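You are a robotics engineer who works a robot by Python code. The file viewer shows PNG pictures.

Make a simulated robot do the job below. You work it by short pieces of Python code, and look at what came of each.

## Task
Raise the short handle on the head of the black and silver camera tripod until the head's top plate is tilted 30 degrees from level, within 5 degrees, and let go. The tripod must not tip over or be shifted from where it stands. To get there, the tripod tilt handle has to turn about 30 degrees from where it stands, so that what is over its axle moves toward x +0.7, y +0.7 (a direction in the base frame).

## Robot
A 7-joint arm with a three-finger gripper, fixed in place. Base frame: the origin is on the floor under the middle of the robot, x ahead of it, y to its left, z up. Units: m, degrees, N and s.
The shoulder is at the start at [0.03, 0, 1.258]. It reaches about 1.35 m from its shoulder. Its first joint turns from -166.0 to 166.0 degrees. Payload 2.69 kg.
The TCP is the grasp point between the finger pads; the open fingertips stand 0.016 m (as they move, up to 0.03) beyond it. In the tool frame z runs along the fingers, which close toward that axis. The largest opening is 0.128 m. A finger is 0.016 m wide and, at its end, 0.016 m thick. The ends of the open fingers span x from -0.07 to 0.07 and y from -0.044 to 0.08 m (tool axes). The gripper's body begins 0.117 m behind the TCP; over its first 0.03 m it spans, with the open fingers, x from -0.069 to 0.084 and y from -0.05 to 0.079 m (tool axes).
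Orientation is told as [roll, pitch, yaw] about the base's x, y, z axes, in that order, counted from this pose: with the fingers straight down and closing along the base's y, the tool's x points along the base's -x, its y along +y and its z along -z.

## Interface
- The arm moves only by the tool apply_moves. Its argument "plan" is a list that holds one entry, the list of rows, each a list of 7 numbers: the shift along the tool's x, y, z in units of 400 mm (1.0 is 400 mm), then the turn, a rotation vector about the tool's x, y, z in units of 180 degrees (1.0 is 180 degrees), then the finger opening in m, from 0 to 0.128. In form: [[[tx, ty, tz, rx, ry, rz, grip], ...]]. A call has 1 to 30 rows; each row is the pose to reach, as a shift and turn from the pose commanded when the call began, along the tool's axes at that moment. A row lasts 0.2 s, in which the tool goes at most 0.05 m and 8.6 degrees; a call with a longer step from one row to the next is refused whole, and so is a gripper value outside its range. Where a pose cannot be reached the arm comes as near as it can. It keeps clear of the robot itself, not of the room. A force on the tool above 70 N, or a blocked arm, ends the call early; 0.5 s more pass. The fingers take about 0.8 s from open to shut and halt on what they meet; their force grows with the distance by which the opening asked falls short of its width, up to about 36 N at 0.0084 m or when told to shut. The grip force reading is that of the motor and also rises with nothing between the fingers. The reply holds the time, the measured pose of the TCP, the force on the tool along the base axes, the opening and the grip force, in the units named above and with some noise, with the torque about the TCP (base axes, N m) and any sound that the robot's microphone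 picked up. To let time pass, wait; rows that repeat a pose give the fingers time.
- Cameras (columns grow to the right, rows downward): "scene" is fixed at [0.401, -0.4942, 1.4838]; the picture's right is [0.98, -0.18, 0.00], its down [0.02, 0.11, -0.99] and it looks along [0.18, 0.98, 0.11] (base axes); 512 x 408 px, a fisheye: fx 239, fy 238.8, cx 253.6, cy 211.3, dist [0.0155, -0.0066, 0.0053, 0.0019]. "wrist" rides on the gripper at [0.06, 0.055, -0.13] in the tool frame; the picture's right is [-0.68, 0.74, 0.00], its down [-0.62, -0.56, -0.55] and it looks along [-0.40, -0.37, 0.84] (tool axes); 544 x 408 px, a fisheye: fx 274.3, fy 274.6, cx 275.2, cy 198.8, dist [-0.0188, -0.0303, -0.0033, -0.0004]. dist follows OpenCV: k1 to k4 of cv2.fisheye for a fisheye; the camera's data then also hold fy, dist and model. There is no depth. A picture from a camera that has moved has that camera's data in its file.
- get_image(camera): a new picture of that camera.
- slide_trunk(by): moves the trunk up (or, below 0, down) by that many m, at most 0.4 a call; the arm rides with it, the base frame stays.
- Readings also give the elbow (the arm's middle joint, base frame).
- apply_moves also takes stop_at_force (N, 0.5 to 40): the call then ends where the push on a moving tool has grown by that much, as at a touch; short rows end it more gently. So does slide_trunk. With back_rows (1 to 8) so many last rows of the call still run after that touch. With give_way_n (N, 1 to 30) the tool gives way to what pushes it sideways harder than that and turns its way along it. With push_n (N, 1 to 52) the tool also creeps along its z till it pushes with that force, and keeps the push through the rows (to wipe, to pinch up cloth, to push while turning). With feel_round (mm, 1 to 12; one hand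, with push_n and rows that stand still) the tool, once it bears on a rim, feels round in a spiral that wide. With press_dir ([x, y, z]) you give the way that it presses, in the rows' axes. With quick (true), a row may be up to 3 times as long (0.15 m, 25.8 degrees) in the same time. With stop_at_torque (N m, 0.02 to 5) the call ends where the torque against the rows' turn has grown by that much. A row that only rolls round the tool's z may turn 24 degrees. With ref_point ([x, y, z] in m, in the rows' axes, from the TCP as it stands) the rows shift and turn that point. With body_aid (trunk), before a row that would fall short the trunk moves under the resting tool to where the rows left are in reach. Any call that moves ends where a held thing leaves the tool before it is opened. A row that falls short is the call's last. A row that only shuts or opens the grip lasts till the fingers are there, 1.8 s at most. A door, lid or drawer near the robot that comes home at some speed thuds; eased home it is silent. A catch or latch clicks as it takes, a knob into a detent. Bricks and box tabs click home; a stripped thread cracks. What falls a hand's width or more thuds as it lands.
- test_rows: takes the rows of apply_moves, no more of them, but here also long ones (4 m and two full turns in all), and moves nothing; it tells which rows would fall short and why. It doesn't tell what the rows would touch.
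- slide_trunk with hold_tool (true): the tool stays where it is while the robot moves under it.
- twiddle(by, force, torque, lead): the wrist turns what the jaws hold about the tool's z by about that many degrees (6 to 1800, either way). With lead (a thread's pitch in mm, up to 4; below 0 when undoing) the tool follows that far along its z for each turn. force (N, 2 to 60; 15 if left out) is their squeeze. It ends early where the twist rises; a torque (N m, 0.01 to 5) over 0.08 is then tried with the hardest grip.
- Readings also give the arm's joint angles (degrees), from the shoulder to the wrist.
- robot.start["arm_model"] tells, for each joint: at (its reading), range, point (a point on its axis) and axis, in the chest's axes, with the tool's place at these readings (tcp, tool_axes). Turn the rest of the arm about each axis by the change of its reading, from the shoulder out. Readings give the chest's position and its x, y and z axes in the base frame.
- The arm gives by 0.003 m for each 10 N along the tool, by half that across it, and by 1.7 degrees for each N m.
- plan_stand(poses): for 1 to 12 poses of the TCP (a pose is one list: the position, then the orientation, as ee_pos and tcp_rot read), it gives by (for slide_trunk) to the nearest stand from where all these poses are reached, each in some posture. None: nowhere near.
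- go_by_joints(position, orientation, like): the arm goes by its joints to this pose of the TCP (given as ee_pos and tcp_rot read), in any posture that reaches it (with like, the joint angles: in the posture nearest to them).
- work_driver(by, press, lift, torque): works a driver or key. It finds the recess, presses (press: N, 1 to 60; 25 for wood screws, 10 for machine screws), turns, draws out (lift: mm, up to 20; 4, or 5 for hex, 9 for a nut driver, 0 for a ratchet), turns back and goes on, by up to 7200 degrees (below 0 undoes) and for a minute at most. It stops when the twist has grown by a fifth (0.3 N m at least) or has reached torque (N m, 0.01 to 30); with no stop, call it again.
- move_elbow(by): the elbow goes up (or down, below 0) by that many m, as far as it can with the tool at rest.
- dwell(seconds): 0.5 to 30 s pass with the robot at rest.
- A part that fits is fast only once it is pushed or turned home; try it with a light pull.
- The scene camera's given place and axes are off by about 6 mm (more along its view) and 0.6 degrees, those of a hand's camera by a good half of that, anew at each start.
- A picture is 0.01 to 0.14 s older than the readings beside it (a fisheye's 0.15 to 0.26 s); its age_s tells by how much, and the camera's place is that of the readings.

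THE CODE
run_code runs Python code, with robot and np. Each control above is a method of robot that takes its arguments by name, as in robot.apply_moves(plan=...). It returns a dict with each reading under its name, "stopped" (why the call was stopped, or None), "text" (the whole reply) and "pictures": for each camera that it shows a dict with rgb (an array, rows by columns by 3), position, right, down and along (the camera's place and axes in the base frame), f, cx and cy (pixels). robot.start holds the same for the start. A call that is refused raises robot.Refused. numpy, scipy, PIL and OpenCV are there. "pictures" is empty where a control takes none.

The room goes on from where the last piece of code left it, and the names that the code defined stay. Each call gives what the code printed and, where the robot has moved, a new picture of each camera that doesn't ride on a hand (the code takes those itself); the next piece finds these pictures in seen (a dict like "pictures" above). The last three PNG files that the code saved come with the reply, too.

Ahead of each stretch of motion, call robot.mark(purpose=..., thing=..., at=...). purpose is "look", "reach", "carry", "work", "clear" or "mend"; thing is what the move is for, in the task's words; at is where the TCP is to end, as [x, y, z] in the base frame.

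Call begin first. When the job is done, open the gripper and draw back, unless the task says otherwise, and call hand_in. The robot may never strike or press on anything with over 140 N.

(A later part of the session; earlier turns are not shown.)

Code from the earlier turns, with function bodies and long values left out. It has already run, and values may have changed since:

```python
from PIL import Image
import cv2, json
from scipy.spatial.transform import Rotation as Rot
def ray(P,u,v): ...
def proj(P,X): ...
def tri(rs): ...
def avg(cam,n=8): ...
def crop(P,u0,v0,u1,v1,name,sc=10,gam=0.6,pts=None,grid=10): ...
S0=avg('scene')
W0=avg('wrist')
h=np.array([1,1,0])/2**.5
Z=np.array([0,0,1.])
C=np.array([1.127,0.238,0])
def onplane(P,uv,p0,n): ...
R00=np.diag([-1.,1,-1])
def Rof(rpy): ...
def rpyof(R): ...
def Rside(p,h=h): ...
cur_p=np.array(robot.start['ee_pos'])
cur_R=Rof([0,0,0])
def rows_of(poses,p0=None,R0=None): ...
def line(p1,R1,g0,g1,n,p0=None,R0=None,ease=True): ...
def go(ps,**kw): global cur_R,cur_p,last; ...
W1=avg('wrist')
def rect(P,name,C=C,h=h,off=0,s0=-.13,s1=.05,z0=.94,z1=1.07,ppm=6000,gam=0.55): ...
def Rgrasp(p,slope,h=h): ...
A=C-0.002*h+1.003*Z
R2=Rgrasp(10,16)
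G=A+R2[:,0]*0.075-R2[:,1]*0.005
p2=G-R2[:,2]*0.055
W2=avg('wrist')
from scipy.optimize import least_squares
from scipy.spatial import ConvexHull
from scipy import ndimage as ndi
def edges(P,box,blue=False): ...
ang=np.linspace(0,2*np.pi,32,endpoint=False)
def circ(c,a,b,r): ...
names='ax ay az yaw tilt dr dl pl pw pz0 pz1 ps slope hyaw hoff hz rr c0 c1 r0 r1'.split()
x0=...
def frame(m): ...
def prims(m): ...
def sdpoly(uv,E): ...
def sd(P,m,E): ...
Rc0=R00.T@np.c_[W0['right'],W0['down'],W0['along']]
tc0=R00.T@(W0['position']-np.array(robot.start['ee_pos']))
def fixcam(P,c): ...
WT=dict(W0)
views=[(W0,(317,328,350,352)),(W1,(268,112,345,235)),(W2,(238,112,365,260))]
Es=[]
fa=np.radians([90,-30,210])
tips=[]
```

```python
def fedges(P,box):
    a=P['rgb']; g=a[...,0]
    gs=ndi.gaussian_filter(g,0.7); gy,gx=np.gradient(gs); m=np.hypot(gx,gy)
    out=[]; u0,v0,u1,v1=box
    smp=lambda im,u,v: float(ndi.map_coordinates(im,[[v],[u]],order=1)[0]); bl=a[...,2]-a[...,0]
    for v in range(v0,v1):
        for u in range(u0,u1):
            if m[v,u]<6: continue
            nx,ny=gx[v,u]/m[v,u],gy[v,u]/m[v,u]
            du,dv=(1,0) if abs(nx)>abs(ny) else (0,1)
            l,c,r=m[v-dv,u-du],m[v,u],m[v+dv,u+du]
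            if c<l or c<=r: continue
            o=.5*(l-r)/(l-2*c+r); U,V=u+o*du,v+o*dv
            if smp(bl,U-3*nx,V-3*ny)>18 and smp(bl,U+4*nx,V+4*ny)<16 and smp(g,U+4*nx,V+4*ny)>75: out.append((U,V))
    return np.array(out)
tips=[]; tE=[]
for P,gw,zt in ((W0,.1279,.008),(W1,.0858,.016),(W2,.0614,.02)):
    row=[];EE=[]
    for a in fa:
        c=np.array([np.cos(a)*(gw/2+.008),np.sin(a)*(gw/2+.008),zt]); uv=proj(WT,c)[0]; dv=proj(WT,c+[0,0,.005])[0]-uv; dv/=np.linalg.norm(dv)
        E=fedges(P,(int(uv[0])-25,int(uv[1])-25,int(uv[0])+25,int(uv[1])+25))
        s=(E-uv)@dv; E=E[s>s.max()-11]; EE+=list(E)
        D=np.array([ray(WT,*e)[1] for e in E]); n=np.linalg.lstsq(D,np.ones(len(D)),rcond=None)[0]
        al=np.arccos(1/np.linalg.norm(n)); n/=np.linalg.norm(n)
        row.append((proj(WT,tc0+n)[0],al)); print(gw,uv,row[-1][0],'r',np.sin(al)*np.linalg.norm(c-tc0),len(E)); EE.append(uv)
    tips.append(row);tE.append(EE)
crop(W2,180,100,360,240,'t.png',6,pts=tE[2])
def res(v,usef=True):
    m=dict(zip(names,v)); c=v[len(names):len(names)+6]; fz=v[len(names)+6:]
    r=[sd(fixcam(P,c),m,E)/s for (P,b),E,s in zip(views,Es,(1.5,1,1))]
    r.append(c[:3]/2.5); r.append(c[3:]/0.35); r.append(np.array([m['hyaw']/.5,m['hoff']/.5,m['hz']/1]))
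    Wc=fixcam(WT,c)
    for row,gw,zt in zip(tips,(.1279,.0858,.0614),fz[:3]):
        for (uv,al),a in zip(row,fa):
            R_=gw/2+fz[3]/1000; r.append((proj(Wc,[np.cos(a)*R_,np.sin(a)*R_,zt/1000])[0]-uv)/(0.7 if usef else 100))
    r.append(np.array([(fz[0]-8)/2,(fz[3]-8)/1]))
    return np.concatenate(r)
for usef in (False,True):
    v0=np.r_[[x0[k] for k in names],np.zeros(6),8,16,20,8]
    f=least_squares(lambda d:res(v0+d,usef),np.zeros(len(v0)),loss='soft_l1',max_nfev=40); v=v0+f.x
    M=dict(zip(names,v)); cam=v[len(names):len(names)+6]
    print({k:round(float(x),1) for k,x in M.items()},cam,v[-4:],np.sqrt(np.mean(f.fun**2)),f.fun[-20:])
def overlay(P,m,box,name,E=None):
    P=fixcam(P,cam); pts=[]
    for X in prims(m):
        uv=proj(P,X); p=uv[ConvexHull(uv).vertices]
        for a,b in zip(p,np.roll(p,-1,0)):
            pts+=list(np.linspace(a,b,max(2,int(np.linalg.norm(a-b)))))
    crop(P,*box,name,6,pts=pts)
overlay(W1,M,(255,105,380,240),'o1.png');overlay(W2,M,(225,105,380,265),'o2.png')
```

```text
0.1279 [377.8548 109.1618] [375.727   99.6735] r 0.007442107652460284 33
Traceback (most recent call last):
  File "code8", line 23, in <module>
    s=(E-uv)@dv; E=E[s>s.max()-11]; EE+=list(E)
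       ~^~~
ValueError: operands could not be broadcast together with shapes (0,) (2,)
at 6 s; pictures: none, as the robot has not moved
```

```python
tips=[]; tE=[]
for P,gw,zt in ((W1,.0858,.019),(W2,.0614,.021)):
    row=[];EE=[]
    for a in fa:
        c=np.array([np.cos(a)*(gw/2+.008),np.sin(a)*(gw/2+.008),zt]); uv=proj(WT,c)[0]; dv=proj(WT,c+[0,0,.005])[0]-uv; dv/=np.linalg.norm(dv)
        E=fedges(P,(int(uv[0])-25,int(uv[1])-25,int(uv[0])+25,int(uv[1])+25))
        s=(E-uv)@dv; E=E[s>s.max()-11]; EE+=list(E)
        D=np.array([ray(WT,*e)[1] for e in E]); n=np.linalg.lstsq(D,np.ones(len(D)),rcond=None)[0]
        al=np.arccos(1/np.linalg.norm(n)); n/=np.linalg.norm(n)
        row.append((proj(WT,tc0+n)[0],al)); print(gw,uv,row[-1][0],'r',np.sin(al)*np.linalg.norm(c-tc0),len(E)); EE.append(uv)
    tips.append(row);tE.append(EE)
crop(W2,180,100,360,240,'t.png',6,pts=tE[1])
def res(v,usef=True):
    m=dict(zip(names,v)); c=v[len(names):len(names)+6]; fz=v[len(names)+6:]
    r=[sd(fixcam(P,c),m,E)/s for (P,b),E,s in zip(views,Es,(1.5,1,1))]
    r.append(c[:3]/2.5); r.append(c[3:]/0.35); r.append(np.array([m['hyaw']/.5,m['hoff']/.5,m['hz']/1]))
    Wc=fixcam(WT,c)
    for row,gw,zt in zip(tips,(.0858,.0614),fz[:2]):
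        for (uv,al),a in zip(row,fa):
            R_=gw/2+fz[2]/1000; r.append((proj(Wc,[np.cos(a)*R_,np.sin(a)*R_,zt/1000])[0]-uv)/(0.7 if usef else 100))
    r.append(np.array([(fz[1]-20)/3,(fz[2]-8)/1]))
    return np.concatenate(r)
for usef in (False,True):
    v0=np.r_[[x0[k] for k in names],np.zeros(6),18,20,8]
    f=least_squares(lambda d:res(v0+d,usef),np.zeros(len(v0)),loss='soft_l1',max_nfev=40); v=v0+f.x
    M=dict(zip(names,v)); cam=v[len(names):len(names)+6]
    print({k:round(float(x),1) for k,x in M.items()},cam,v[-3:],np.sqrt(np.mean(f.fun**2)),f.fun[-14:])
def overlay(P,m,box,name,E=None):
    P=fixcam(P,cam); pts=[]
    for X in prims(m):
        uv=proj(P,X); p=uv[ConvexHull(uv).vertices]
        for a,b in zip(p,np.roll(p,-1,0)):
            pts+=list(np.linspace(a,b,max(2,int(np.linalg.norm(a-b)))))
    crop(P,*box,name,6,pts=pts)
overlay(W1,M,(255,105,380,240),'o1.png');overlay(W2,M,(225,105,380,265),'o2.png')
```

```text
0.0858 [343.3009 125.9541] [342.2341 117.3435] r 0.007720764856572977 33
0.0858 [197.1093 156.7087] [196.9067 147.8153] r 0.007540034575674493 24
0.0858 [292.5995 239.0571] [291.8728 232.185 ] r 0.007607450809901195 29
0.0614 [326.3858 137.5589] [325.3946 128.5821] r 0.007608624339441744 27
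0.0614 [216.8425 160.2543] [216.5008 151.0796] r 0.0075146946037866515 14
0.0614 [289.3102 224.4022] [288.148  216.0564] r 0.007105649963450923 19
{'ax': 1125.0, 'ay': 233.1, 'az': 1005.4, 'yaw': 41.6, 'tilt': -1.5, 'dr': 13.2, 'dl': 17.1, 'pl': 20.4, 'pw': 18.5, 'pz0': 16.6, 'pz1': 28.1, 'ps': -1.8, 'slope': 11.1, 'hyaw': -1.2, 'hoff': -0.5, 'hz': -4.9, 'rr': 4.0, 'c0': 56.5, 'c1': 99.7, 'r0': 5.9, 'r1': 9.6} [ 2.0355 -1.7349 -0.5058  0.0785  0.0229  0.0058] [29.091  20.0204  8.002 ] 0.3399295762505739 [ 0.0117  0.0427  0.0822  0.027   0.0343 -0.0183  0.054   0.1028  0.0438
  0.1027  0.0488  0.0949  0.0068  0.002 ]
{'ax': 1124.6, 'ay': 237.7, 'az': 1006.8, 'yaw': 41.5, 'tilt': -1.3, 'dr': 13.1, 'dl': 16.8, 'pl': 20.1, 'pw': 18.1, 'pz0': 16.3, 'pz1': 27.7, 'ps': -1.8, 'slope': 11.0, 'hyaw': -1.3, 'hoff': -0.6, 'hz': -4.8, 'rr': 3.9, 'c0': 55.7, 'c1': 98.1, 'r0': 5.8, 'r1': 9.4} [-4.1519 -3.0499 -1.451   0.282  -0.0224 -0.2584] [20.8583 23.6932  8.0203] 0.3672476856998643 [ 0.1184  0.1126 -0.0366 -0.0062 -0.0627 -0.1191 -0.1041  0.0288  0.3289
 -0.1619  0.5194  0.4771  1.2311  0.0203]
at 6 s; pictures: t.png, o1.png, o2.png
```

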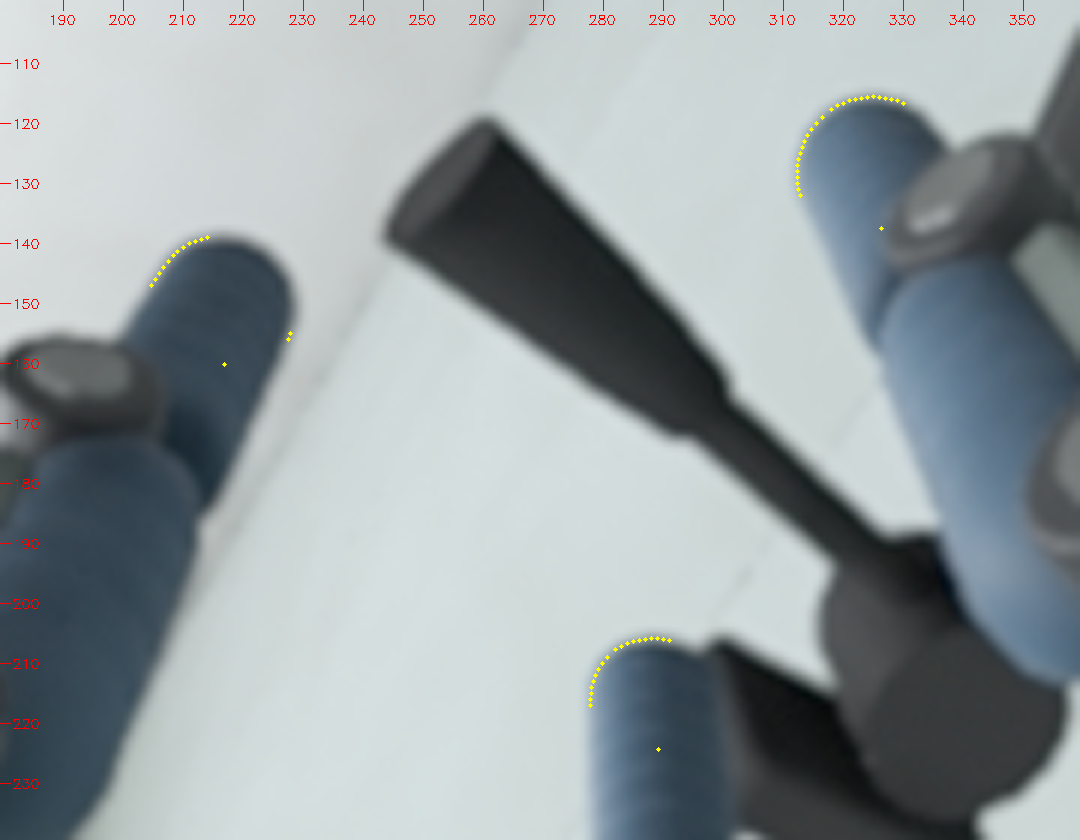

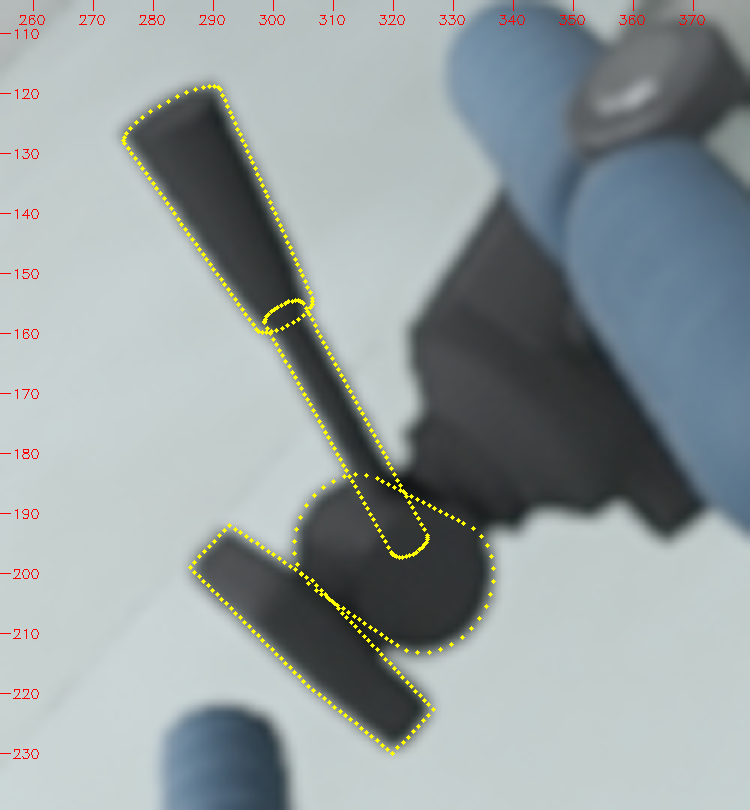

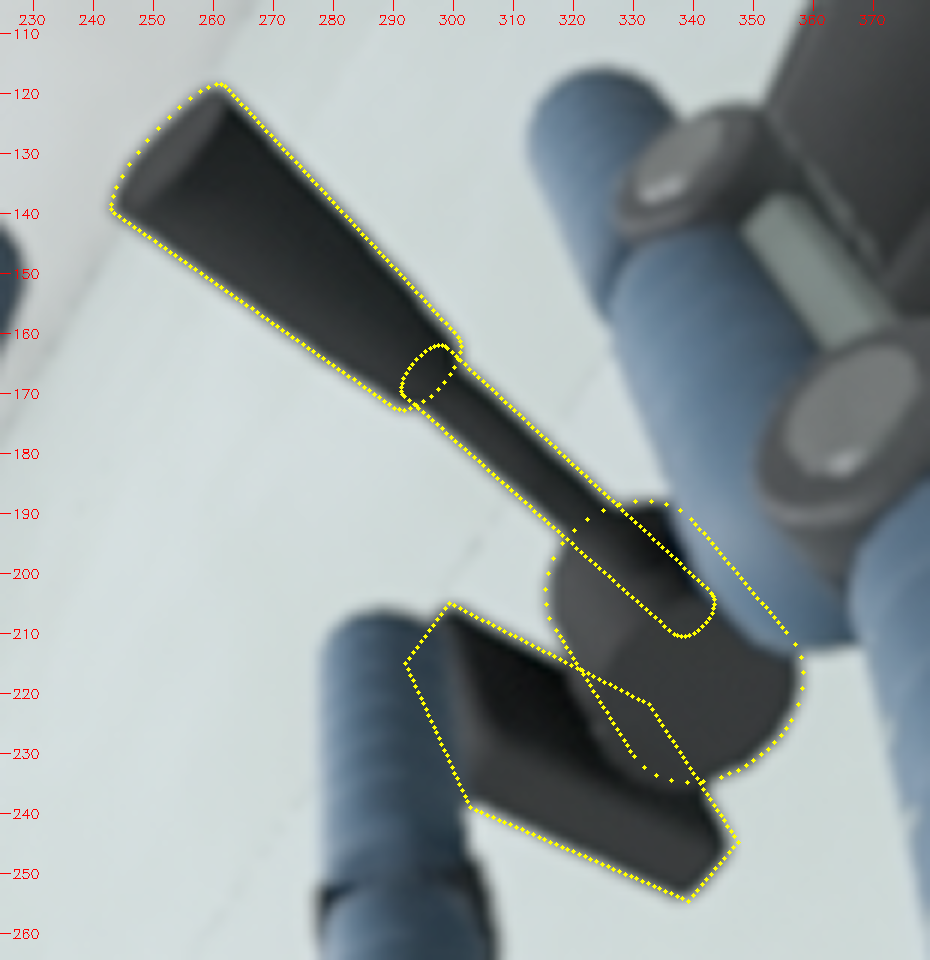

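```python
A_,f_,d_,u_,e_,B_=frame(M); A=A_/1000
yw=np.radians(41.7); hh=np.array([np.cos(yw),np.sin(yw),0]); dd=np.cross(hh,Z)
R3=Rgrasp(10,8,hh)
H=(B_+75*e_)/1000
p3=H-0.005*R3[:,1]-0.006*R3[:,2]
print(H,p3)
robot.mark(purpose='reach',thing='tripod tilt handle',at=p3.tolist())
go(line(p3,R3,.06,.044,6))
W3=avg('wrist');W3=avg('wrist'); r3=last
overlay(W3,M,(200,125,380,290),'o3.png')
```

```text
[1.0682 0.191  0.9859] [1.0642 0.1942 0.9918]
clock: 7.4
ee_pos: [1.0635, 0.1944, 0.9908]
tcp_rot: [-80.0, -8.2, 41.6]
ft_force: [-0.4, -0.3, 0.0]
wrist_torque: [0.01, -0.03, 0.03]
gripper_width: 0.0447
gripper_force: 0.1
joint angles: [-25.1, 64.1, 23.1, 44.8, -94.6, 70.0, 49.5]
elbow: [0.5046, 0.2239, 1.3498]
joints allow a turn about the tool's z of: [130.0, -220.0]
trunk travel left (down, up): [-0.205, 0.145]
chest position: [0.0005, 0.0002, 1.2574]
chest axes: [[1.0, 0.0004, 0.0], [-0.0004, 1.0, -0.0001], [0.0, 0.0001, 1.0]]
cmd [1.0642 0.1942 0.9918] [-80.   -8.   41.7]
at 7 s; pictures: scene, o3.png
```

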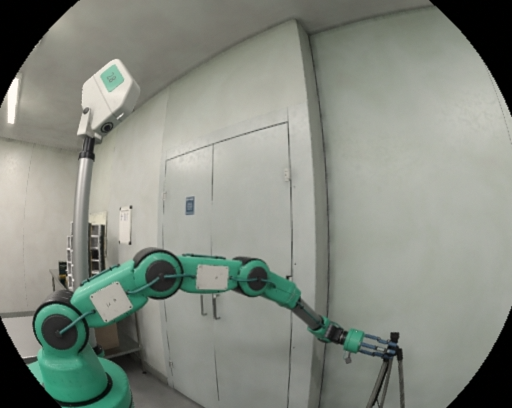

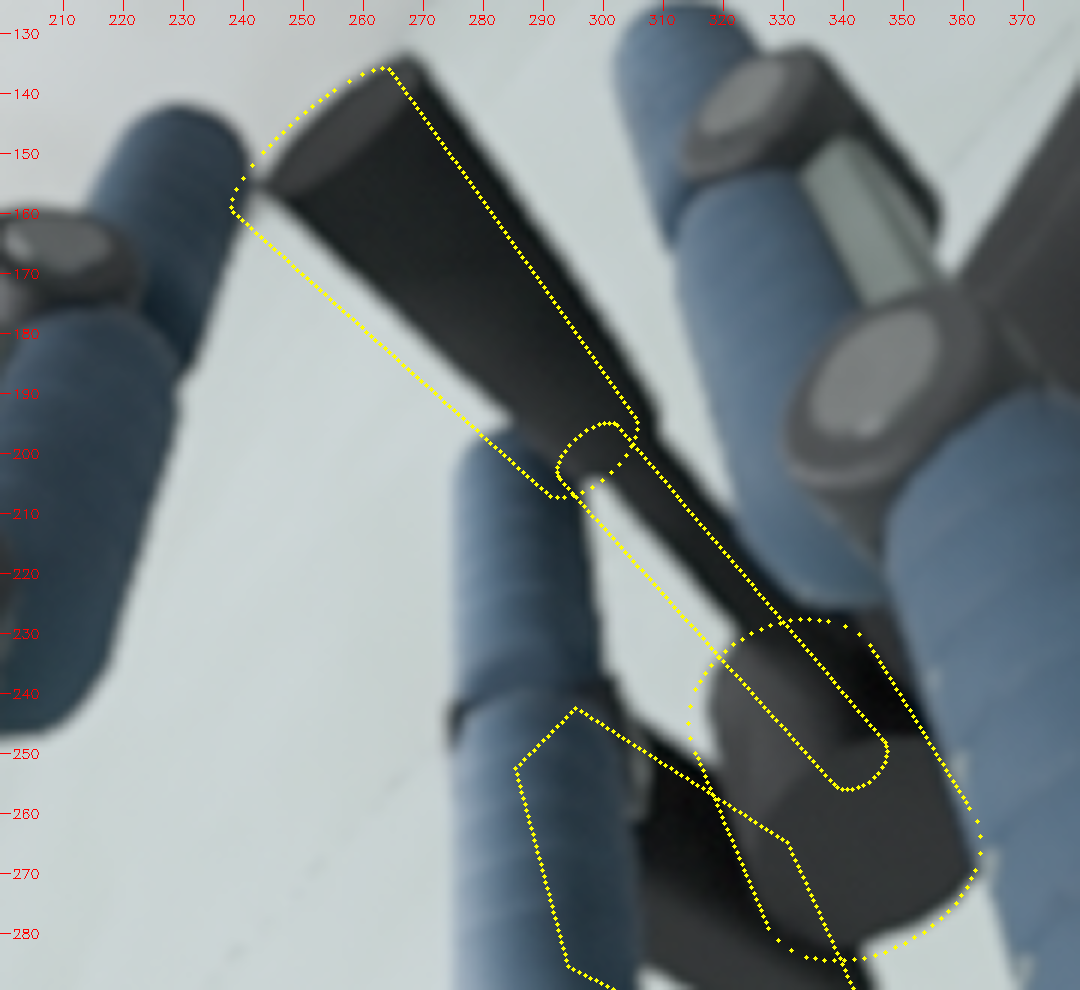

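```python
E3=edges(W3,(235,125,385,325)); E3=E3[np.abs(sd(fixcam(W3,cam),M,E3))<7]
views3=[W0,W1,W2,W3]; Es3=Es+[E3]; n=len(names)
def shift(P,t): Q=dict(P); Q['position']=P['position']+np.array(t)/1000; return Q
def res2(v):
    m=dict(zip(names,v)); c=v[n:n+6]; fz=v[n+6:n+9]; T=v[n+9:].reshape(4,3)
    r=[sd(shift(fixcam(P,c),t),m,E)/s for P,E,s,t in zip(views3,Es3,(1.5,1,1,1),T)]
    r+=[T.ravel()/1.0,c[:3]/2.5,c[3:]/0.35,np.array([m['hyaw']/.3,m['hoff']/.5,m['hz']/5])]
    Wc=fixcam(WT,c)
    for row,gw,zt in zip(tips,(.0858,.0614),fz[:2]):
        for (uv,al),a in zip(row,fa):
            R_=gw/2+fz[2]/1000; r.append((proj(Wc,[np.cos(a)*R_,np.sin(a)*R_,zt/1000])[0]-uv)/0.5)
    r.append(np.array([(fz[1]-20.5)/1,(fz[2]-8)/1]))
    return np.concatenate(r)
v0=np.r_[v[:n+9],np.zeros(12)]
f=least_squares(lambda d:res2(v0+d),np.zeros(len(v0)),loss='soft_l1',f_scale=1.5,max_nfev=40); v2=v0+f.x
M2=dict(zip(names,v2)); cam=v2[n:n+6]; T=v2[n+9:].reshape(4,3)
print({k:round(float(x),1) for k,x in M2.items()},cam,v2[n+6:n+9],T,np.sqrt(np.mean(f.fun**2)))
overlay(shift(W3,T[3]),M2,(210,125,390,325),'o3.png')
A_,f_,d_,u_,e_,B_=frame(M2)
def toolpose(P):
    Rt=np.c_[P['right'],P['down'],P['along']]@Rc0.T; return P['position']-Rt@tc0,Rt
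pm,Rm=toolpose(W3); print(pm)
print('axle in tool',Rm.T@(A_-T[3]-pm*1000),'axle dir',Rm.T@d_)
for s in (58,75,92): print(s,Rm.T@(B_+s*e_-T[3]-pm*1000))
crop(W3,0,0,544,408,'w.png',2,0.8,grid=50)
```

```text
{'ax': 1129.4, 'ay': 237.8, 'az': 1007.1, 'yaw': 40.4, 'tilt': -1.6, 'dr': 13.1, 'dl': 17.3, 'pl': 19.8, 'pw': 19.2, 'pz0': 16.4, 'pz1': 28.0, 'ps': -1.7, 'slope': 10.8, 'hyaw': -0.2, 'hoff': -0.6, 'hz': -4.9, 'rr': 4.1, 'c0': 56.3, 'c1': 100.1, 'r0': 6.0, 'r1': 9.7} [-3.9127 -4.227  -2.2777  0.2463  0.3259 -0.1542] [18.6352 21.33    7.6105] [[ 0.0473  0.5159 -0.2864]
 [ 0.2667 -0.4164  0.5135]
 [ 0.5333  0.0237 -1.5029]
 [-0.9665 -0.1107  1.0445]] 1.0055642839438774
[1.0651 0.1959 0.9892]
axle in tool [-78.3161  -7.883   10.7686] axle dir [ 0.0206 -0.1777  0.9839]
58 [-19.9432   1.4899  10.4152]
75 [-2.9944  2.7943 10.2355]
92 [13.9544  4.0987 10.0557]
at 7 s; pictures: o3.png, w.png
```

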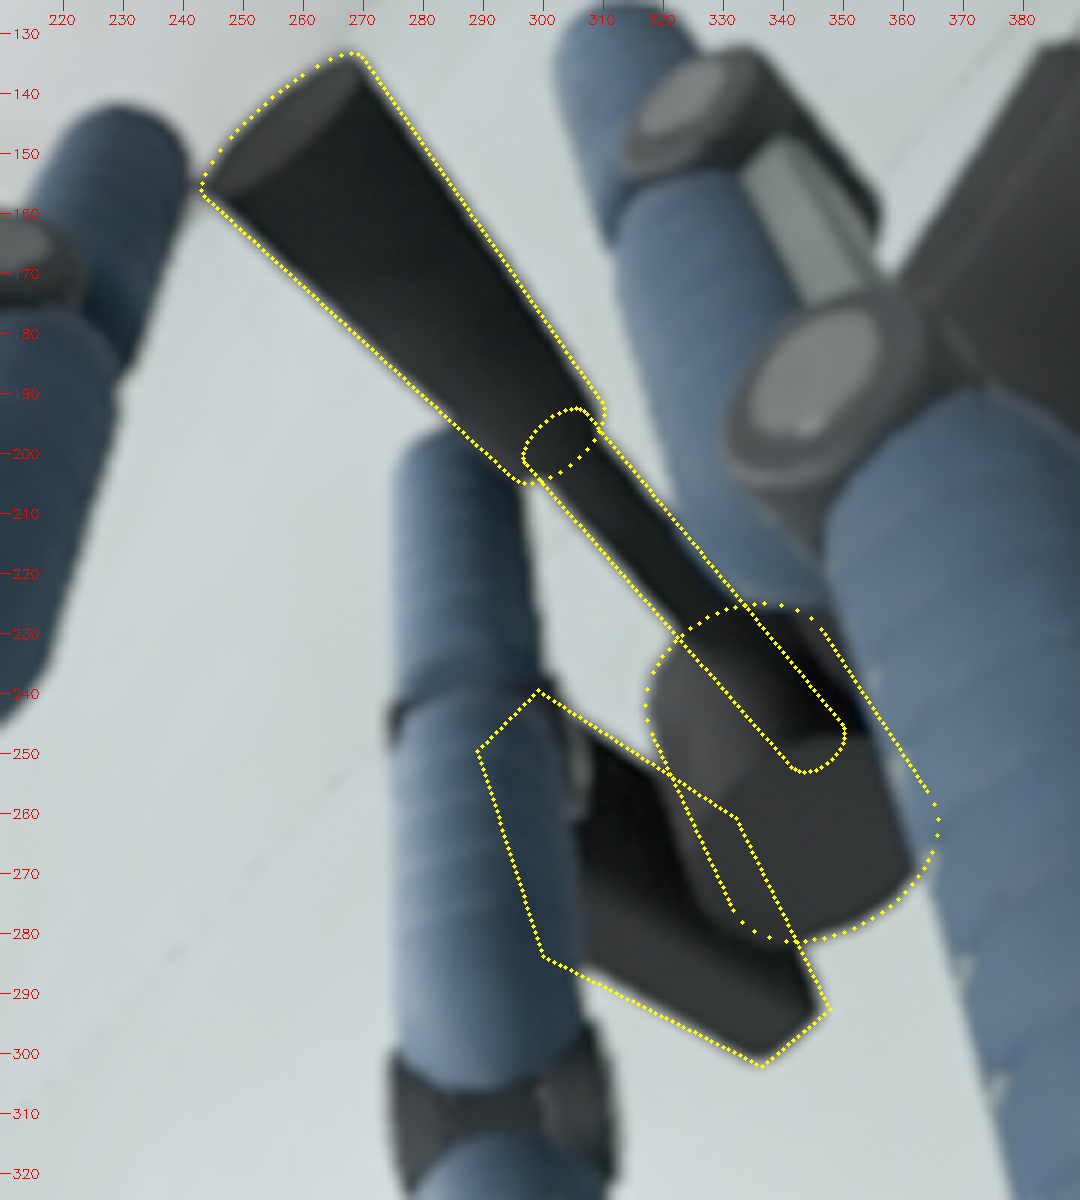

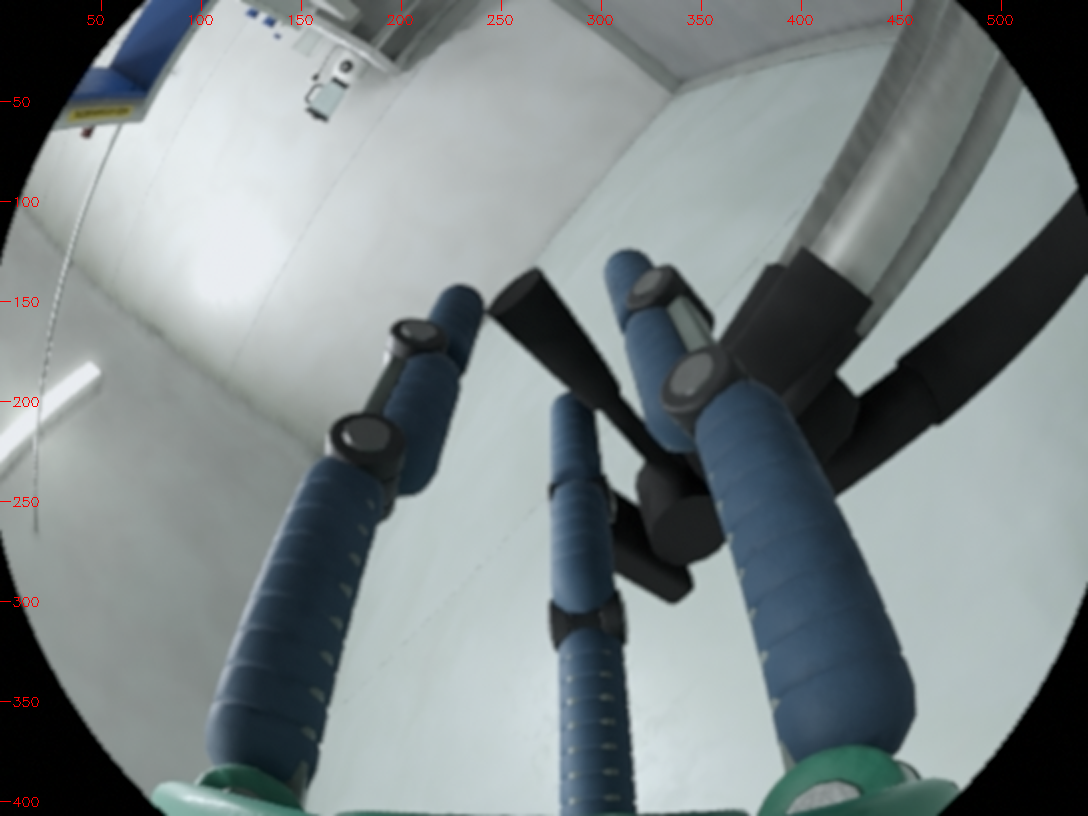

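```python
ees=[([0.5899,0.5135,1.2241],[0,0,0]),([0.9532,0.2571,1.04],[-65,-.2,45]),([1.0342,0.2203,0.9955],[-80,-15.7,45.2]),([1.0635,0.1944,0.9908],[-80,-8.2,41.6])]
for P,(p,r) in zip(views3,ees):
    _,Rt=toolpose(P); print(Rt.T@(P['position']-p),rpyof(Rt))
for i in range(4):
    w=robot.get_image(camera='wrist'); print(w['text'][:300],w['pictures']['wrist']['position'])
```

```text
[ 0.0609  0.054  -0.1284] [-0.  0.  0.]
[ 0.0599  0.0544 -0.1302] [-65.0469  -0.0824  45.2434]
[ 0.0592  0.0549 -0.1301] [-80.0721 -15.8576  45.2394]
[ 0.059   0.0559 -0.1281] [-79.9269  -8.0926  41.6183]
taken [0.933  0.2603 0.9502]
taken [0.933  0.2603 0.9502]
taken [0.933  0.2603 0.9502]
taken [0.933  0.2603 0.9502]
at 7 s; pictures: none, as the robot has not moved
```

```python
tc0=np.array([.06,.055,-.13]); WT['position']=tc0
for k,(P,t) in enumerate(zip(views3,T)):
    Es3[k]=Es3[k][np.abs(sd(shift(fixcam(P,cam),t),M2,Es3[k]))<1.6]
v0=v2.copy()
f=least_squares(lambda d:res2(v0+d),np.zeros(len(v0)),loss='soft_l1',f_scale=2,max_nfev=40); v2=v0+f.x
M2=dict(zip(names,v2)); cam=v2[n:n+6]; T=v2[n+9:].reshape(4,3)
print({k:round(float(x),1) for k,x in M2.items()},cam,v2[n+6:n+9],T,np.sqrt(np.mean(f.fun**2)))
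A_,f_,d_,u_,e_,B_=frame(M2)
pm,Rm=toolpose(W3); print(pm)
At=Rm.T@(A_-T[3]-pm*1000)
print('axle in tool',At,'axle dir',Rm.T@d_)
for s in (58,75,92): print(s,Rm.T@(B_+s*e_-T[3]-pm*1000))
```

```text
{'ax': 1128.4, 'ay': 236.6, 'az': 1007.5, 'yaw': 40.8, 'tilt': -1.9, 'dr': 13.1, 'dl': 17.3, 'pl': 20.0, 'pw': 18.8, 'pz0': 16.3, 'pz1': 27.9, 'ps': -1.4, 'slope': 10.4, 'hyaw': -0.3, 'hoff': -0.6, 'hz': -5.0, 'rr': 4.0, 'c0': 56.5, 'c1': 99.9, 'r0': 6.0, 'r1': 9.7} [-2.5305 -4.7525 -1.8802  0.1858  0.3161 -0.1579] [18.3304 21.1222  7.9122] [[ 0.0956  0.4619 -0.1629]
 [ 0.2036 -0.4446  0.286 ]
 [ 0.6616  0.0065 -1.3028]
 [-1.0449 -0.0225  1.1102]] 0.31061727091213065
[1.0655 0.1939 0.9897]
axle in tool [-77.7485  -7.486    9.3483] axle dir [ 0.0148 -0.1769  0.9842]
58 [-19.3859   1.899    9.1815]
75 [-2.4349  3.182   9.0633]
92 [14.5161  4.4651  8.9451]
at 7 s; pictures: none, as the robot has not moved
```

```python
A=p3+R3@At/1000   # axle in the commanded frame
p4=p3+R3@np.array([-.0015,-.0013,.002])
robot.mark(purpose='reach',thing='tripod tilt handle',at=p4.tolist())
go([((p3+p4)/2,R3,.036),(p4,R3,.029),(p4,R3,.0245),(p4,R3,.020)])
W4=avg('wrist');W4=avg('wrist')
overlay(shift(W4,T[3]),M2,(210,125,390,325),'o4.png')
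```

```text
clock: 9.3
ee_pos: [1.067, 0.1932, 0.9956]
tcp_rot: [-80.1, -8.8, 41.9]
ft_force: [0.2, -0.4, 3.7]
mean force: [-0.01, -0.14, 3.26]
wrist_torque: [0.2, -0.32, -0.02]
gripper_width: 0.0267
gripper_force: 20.5
joint angles: [-24.9, 64.0, 23.1, 44.7, -94.9, 69.8, 50.0]
elbow: [0.5067, 0.2228, 1.3495]
joints allow a turn about the tool's z of: [130.0, -220.0]
trunk travel left (down, up): [-0.205, 0.145]
chest position: [0.0004, 0.0001, 1.2574]
chest axes: [[1.0, 0.0004, 0.0001], [-0.0004, 1.0, 0.0], [-0.0001, 0.0, 1.0]]
cmd [1.0667 0.1934 0.993 ] [-80.   -8.   41.7]
at 9 s; pictures: scene, o4.png
```

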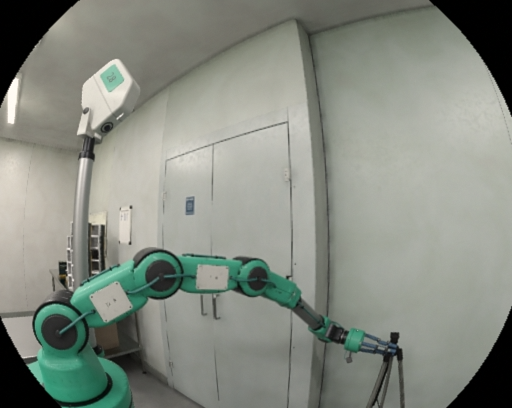

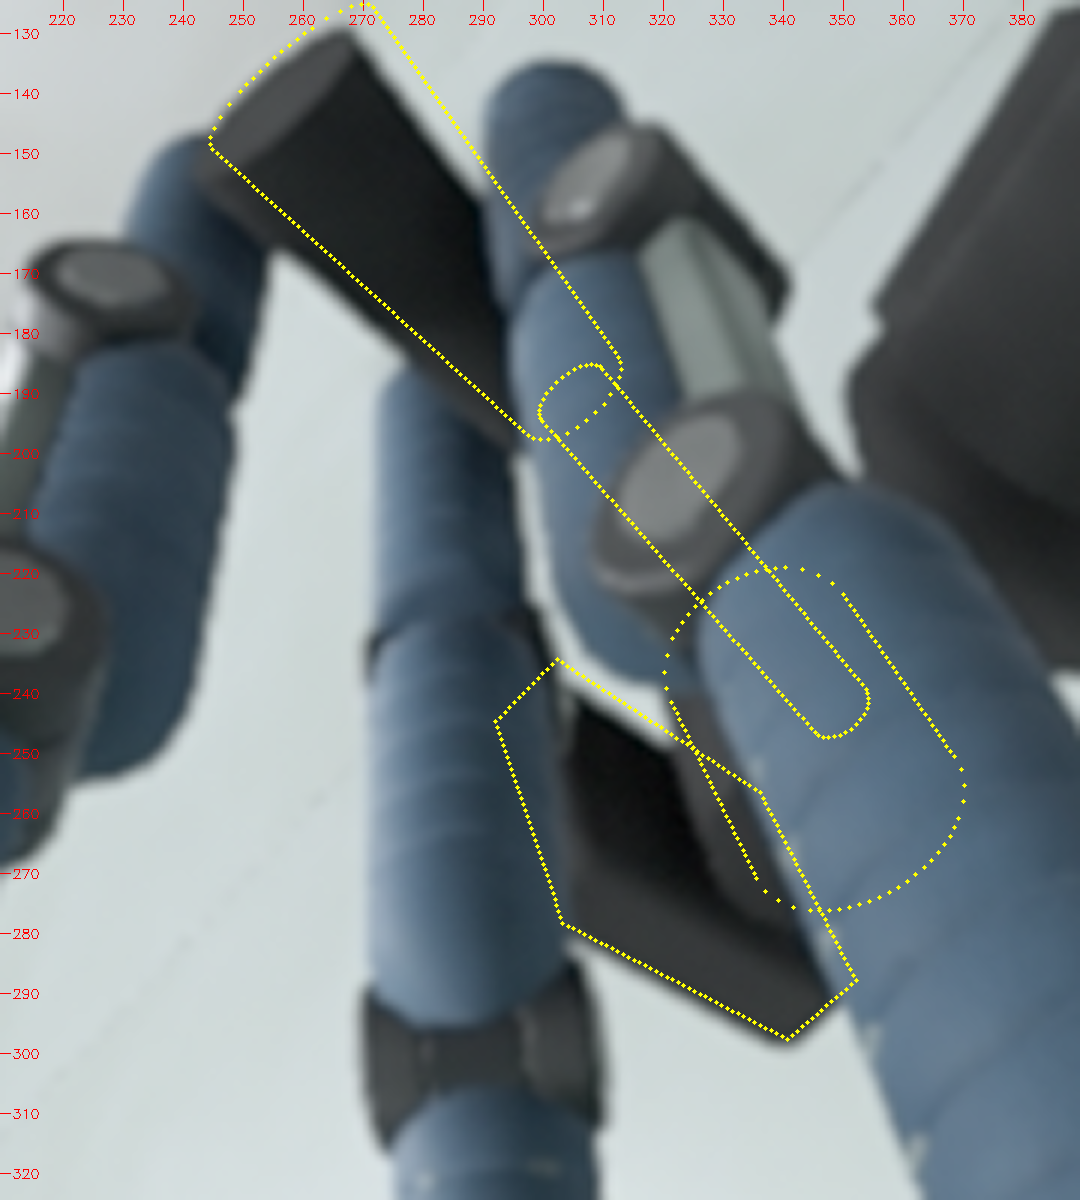

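```python
yw=np.radians(41.5); hh=np.array([np.cos(yw),np.sin(yw),0]); dd=np.cross(hh,Z)
def arc(a,g=.020):
    Q=Rot.from_rotvec(-dd*np.radians(a)).as_matrix(); return (A+Q@(p4-A),Q@R3,g)
robot.mark(purpose='work',thing='tripod tilt handle',at=arc(30)[0].tolist())
go([arc(a) for a in (1,3,5.5,8,10.5,12)],stop_at_torque=2.0)
W5=avg('wrist');W5=avg('wrist');S5=avg('scene')
overlay(shift(W5,T[3]),{**M2,'tilt':M2['tilt']+12},(210,115,420,325),'o5.png')
crop(S5,350,315,420,408,'s.png',10);crop(S0,350,315,420,408,'s0.png',10)
```

```text
clock: 10.8
ee_pos: [1.0653, 0.1933, 1.011]
tcp_rot: [-80.0, 3.1, 41.4]
ft_force: [1.0, 0.3, 4.0]
wrist_torque: [0.21, -0.43, 0.0]
gripper_width: 0.0266
gripper_force: 18.6
joint angles: [-25.2, 64.6, 20.6, 45.1, -92.6, 71.5, 36.3]
elbow: [0.5087, 0.2245, 1.3543]
joints allow a turn about the tool's z of: [140.0, -210.0]
trunk travel left (down, up): [-0.205, 0.145]
chest position: [0.0005, 0.0003, 1.2574]
chest axes: [[1.0, 0.0004, 0.0], [-0.0004, 1.0, -0.0001], [0.0, 0.0001, 1.0]]
cmd [1.0655 0.1924 1.0089] [-79.9583   3.9999  41.6985]
at 11 s; pictures: scene, o5.png, s.png, s0.png
```

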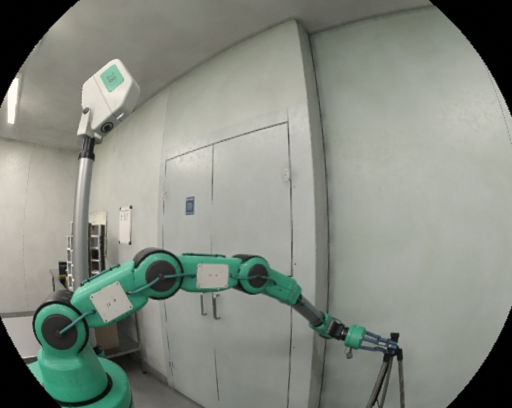

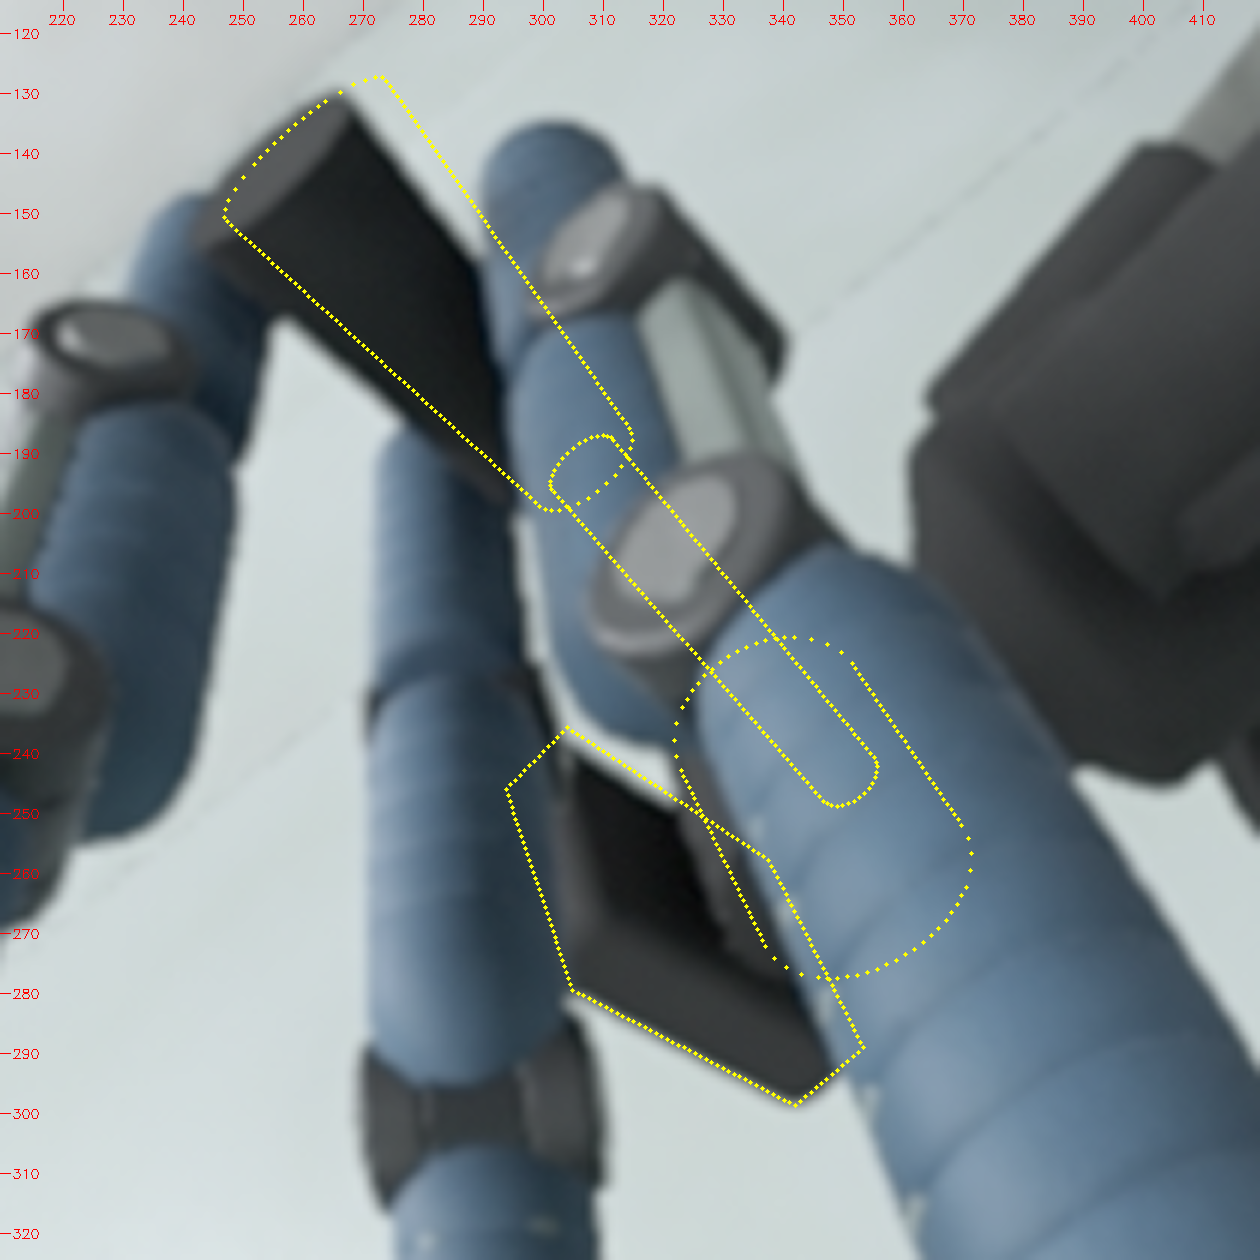

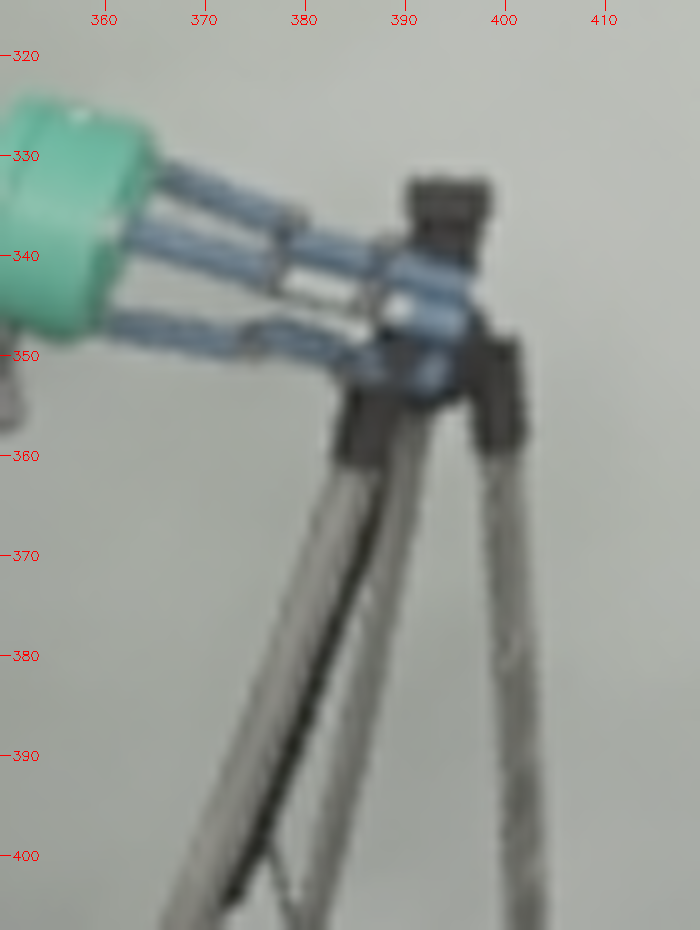

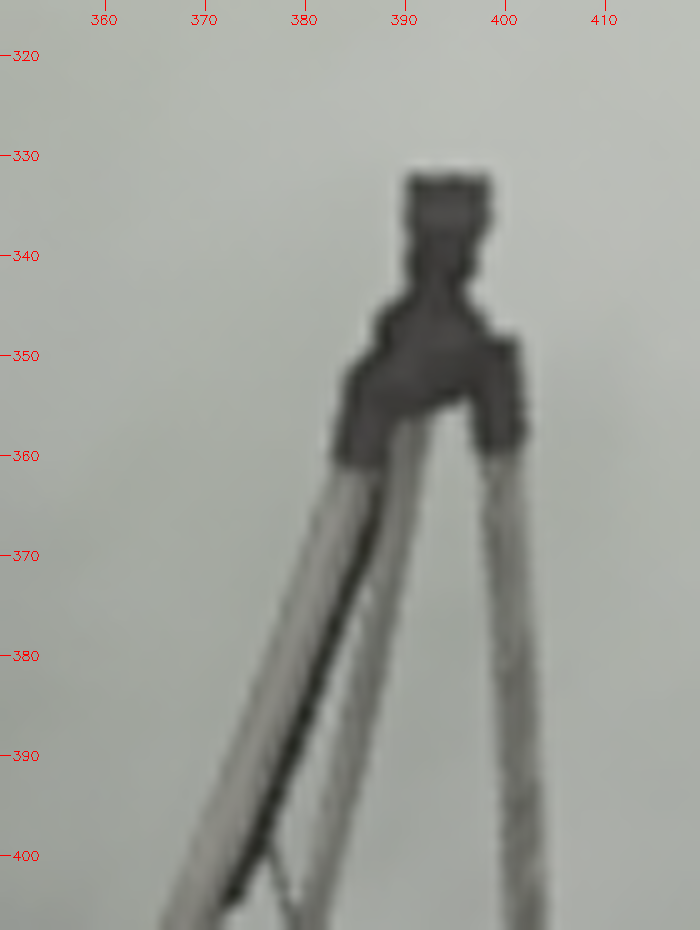

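```python
robot.mark(purpose='work',thing='tripod tilt handle',at=arc(29.5)[0].tolist())
go([arc(a) for a in (13.3,15.7,18.3,21,23.6,26.1,28.3,29.5)],stop_at_torque=2.0)
W6=avg('wrist');W6=avg('wrist');S6=avg('scene')
def fit_tilt(P,t0,name):
    Pc=fixcam(P,cam); m0={**M2,'tilt':t0}
    uv=proj(Pc,np.vstack(prims(m0))); box=tuple(int(x) for x in np.r_[uv.min(0)-14,uv.max(0)+14])
    E0=edges(P,box); x=np.zeros(4)
    F=lambda x,E: sd(shift(Pc,x[1:]),{**M2,'tilt':t0+x[0]},E)
    for th in (7,2.5,1.5):
        E=E0[np.abs(F(x,E0))<th]
        f=least_squares(lambda x:np.r_[F(x,E),x[1:]/1.5],x,loss='soft_l1'); x=f.x
    print('tilt',t0+x[0],'turned',t0+x[0]-M2['tilt'],'shift',x[1:],'rms',np.sqrt(np.mean(f.fun**2)),len(E))
    overlay(shift(P,x[1:]),{**M2,'tilt':t0+x[0]},box,name)
fit_tilt(W4,0,'o6.png');fit_tilt(W5,12,'o6.png');fit_tilt(W6,29,'o6.png')
crop(S6,350,315,420,408,'s.png',10)
```

```text
clock: 12.7
ee_pos: [1.0681, 0.197, 1.0326]
tcp_rot: [-80.2, 20.6, 41.7]
ft_force: [2.2, 1.3, 3.5]
wrist_torque: [0.27, -0.42, 0.01]
gripper_width: 0.0266
gripper_force: 19.0
joint angles: [-25.5, 66.5, 16.9, 44.5, -90.5, 74.3, 16.1]
elbow: [0.5102, 0.2289, 1.3555]
joints allow a turn about the tool's z of: [160.0, -190.0]
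trunk travel left (down, up): [-0.205, 0.145]
chest position: [0.0006, 0.0003, 1.2574]
chest axes: [[1.0, 0.0004, 0.0], [-0.0004, 1.0, -0.0001], [0.0, 0.0001, 1.0]]
cmd [1.0683 0.1949 1.0318] [-79.8942  21.4998  41.7129]
tilt -0.9801384552036795 turned 0.9151327172346985 shift [-0.4598 -0.8822  0.0091] rms 0.35947727787301725 130
tilt 11.80329154131842 turned 13.698562713756797 shift [0.4448 0.1413 0.6915] rms 0.43588982719209163 128
tilt 29.91277138327555 turned 31.80804255571393 shift [ 0.5165 -1.8956  0.512 ] rms 0.3994323050407834 110
at 13 s; pictures: scene, o6.png, s.png
```

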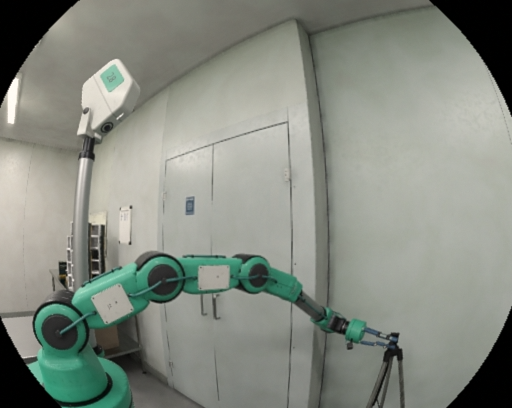

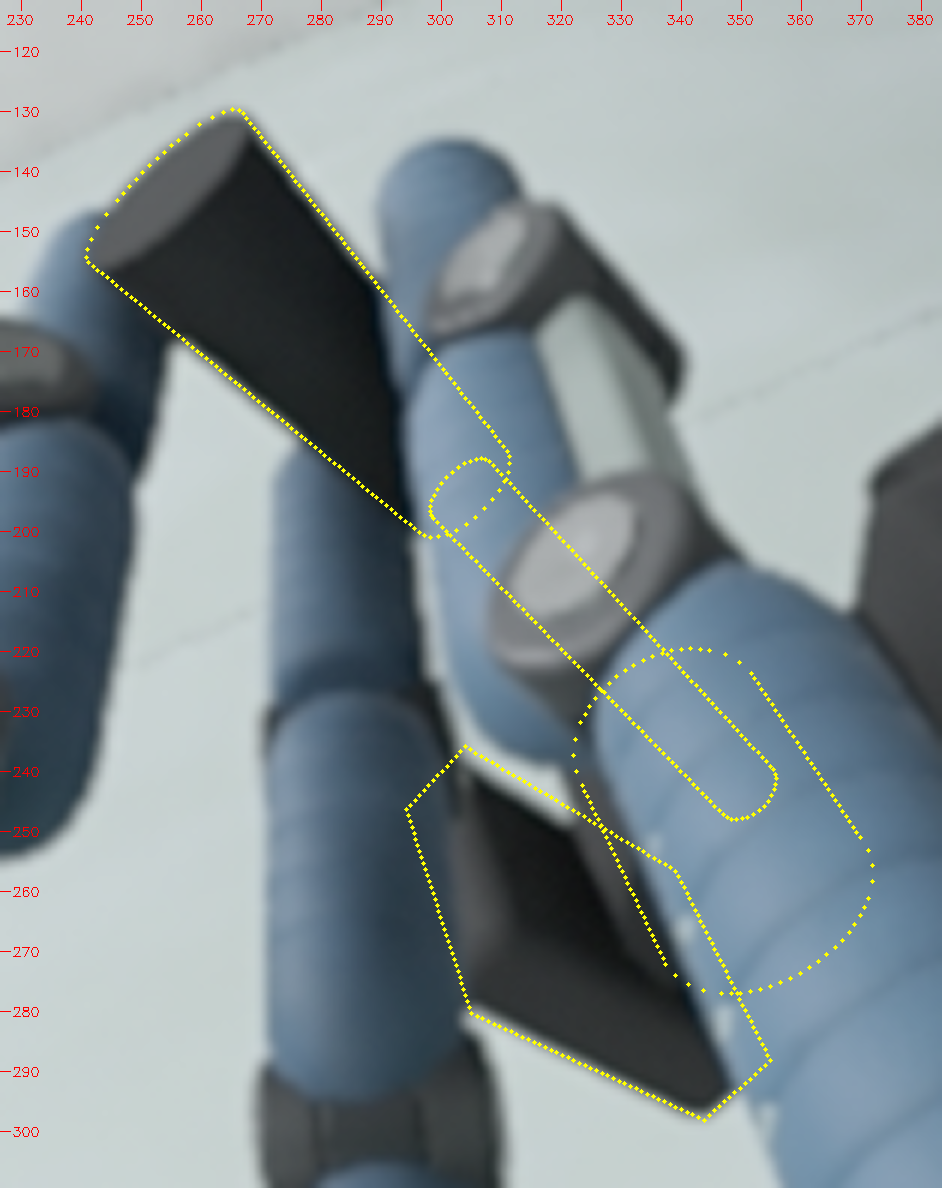

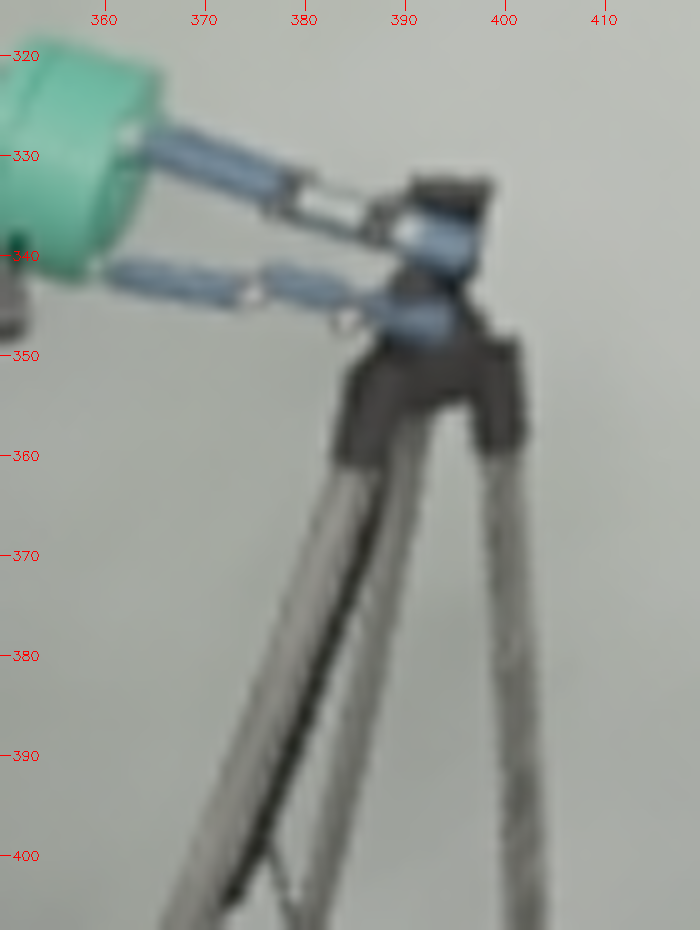

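```python
p6,R6=cur_p.copy(),cur_R.copy()
robot.mark(purpose='clear',thing='tripod tilt handle',at=(p6-0.16*R6[:,2]).tolist())
go([(p6-b*R6[:,2],R6,g) for b,g in ((0,.05),(.006,.054),(.025,.058),(.055,.062),(.09,.08),(.125,.10),(.15,.118),(.16,.128))])
W7=avg('wrist');W7=avg('wrist');S7=avg('scene')
fit_tilt(W7,30,'o7.png'); rect(fixcam(W7,cam),'r7.png',C=A,h=hh)
crop(S7,350,315,420,408,'s.png',10)
```

```text
clock: 16.1
ee_pos: [0.9702, 0.3196, 1.0575]
tcp_rot: [-80.1, 21.4, 41.9]
ft_force: [0.4, 0.4, 0.5]
wrist_torque: [0.05, 0.02, 0.03]
gripper_width: 0.1276
gripper_force: 0.1
joint angles: [-34.9, 60.7, 19.4, 49.9, -84.9, 81.5, 17.7]
elbow: [0.4514, 0.2932, 1.3979]
joints allow a turn about the tool's z of: [160.0, -190.0]
trunk travel left (down, up): [-0.205, 0.145]
chest position: [0.0006, 0.0, 1.2574]
chest axes: [[1.0, 0.0004, -0.0001], [-0.0004, 1.0, 0.0001], [0.0001, -0.0001, 1.0]]
cmd [0.9712 0.3193 1.058 ] [-79.8942  21.4998  41.7129]
tilt 29.591630066977974 turned 31.48690123941635 shift [-0.4764  0.0656  1.089 ] rms 0.44952987104290304 226
at 16 s; pictures: scene, o7.png, r7.png, s.png
```

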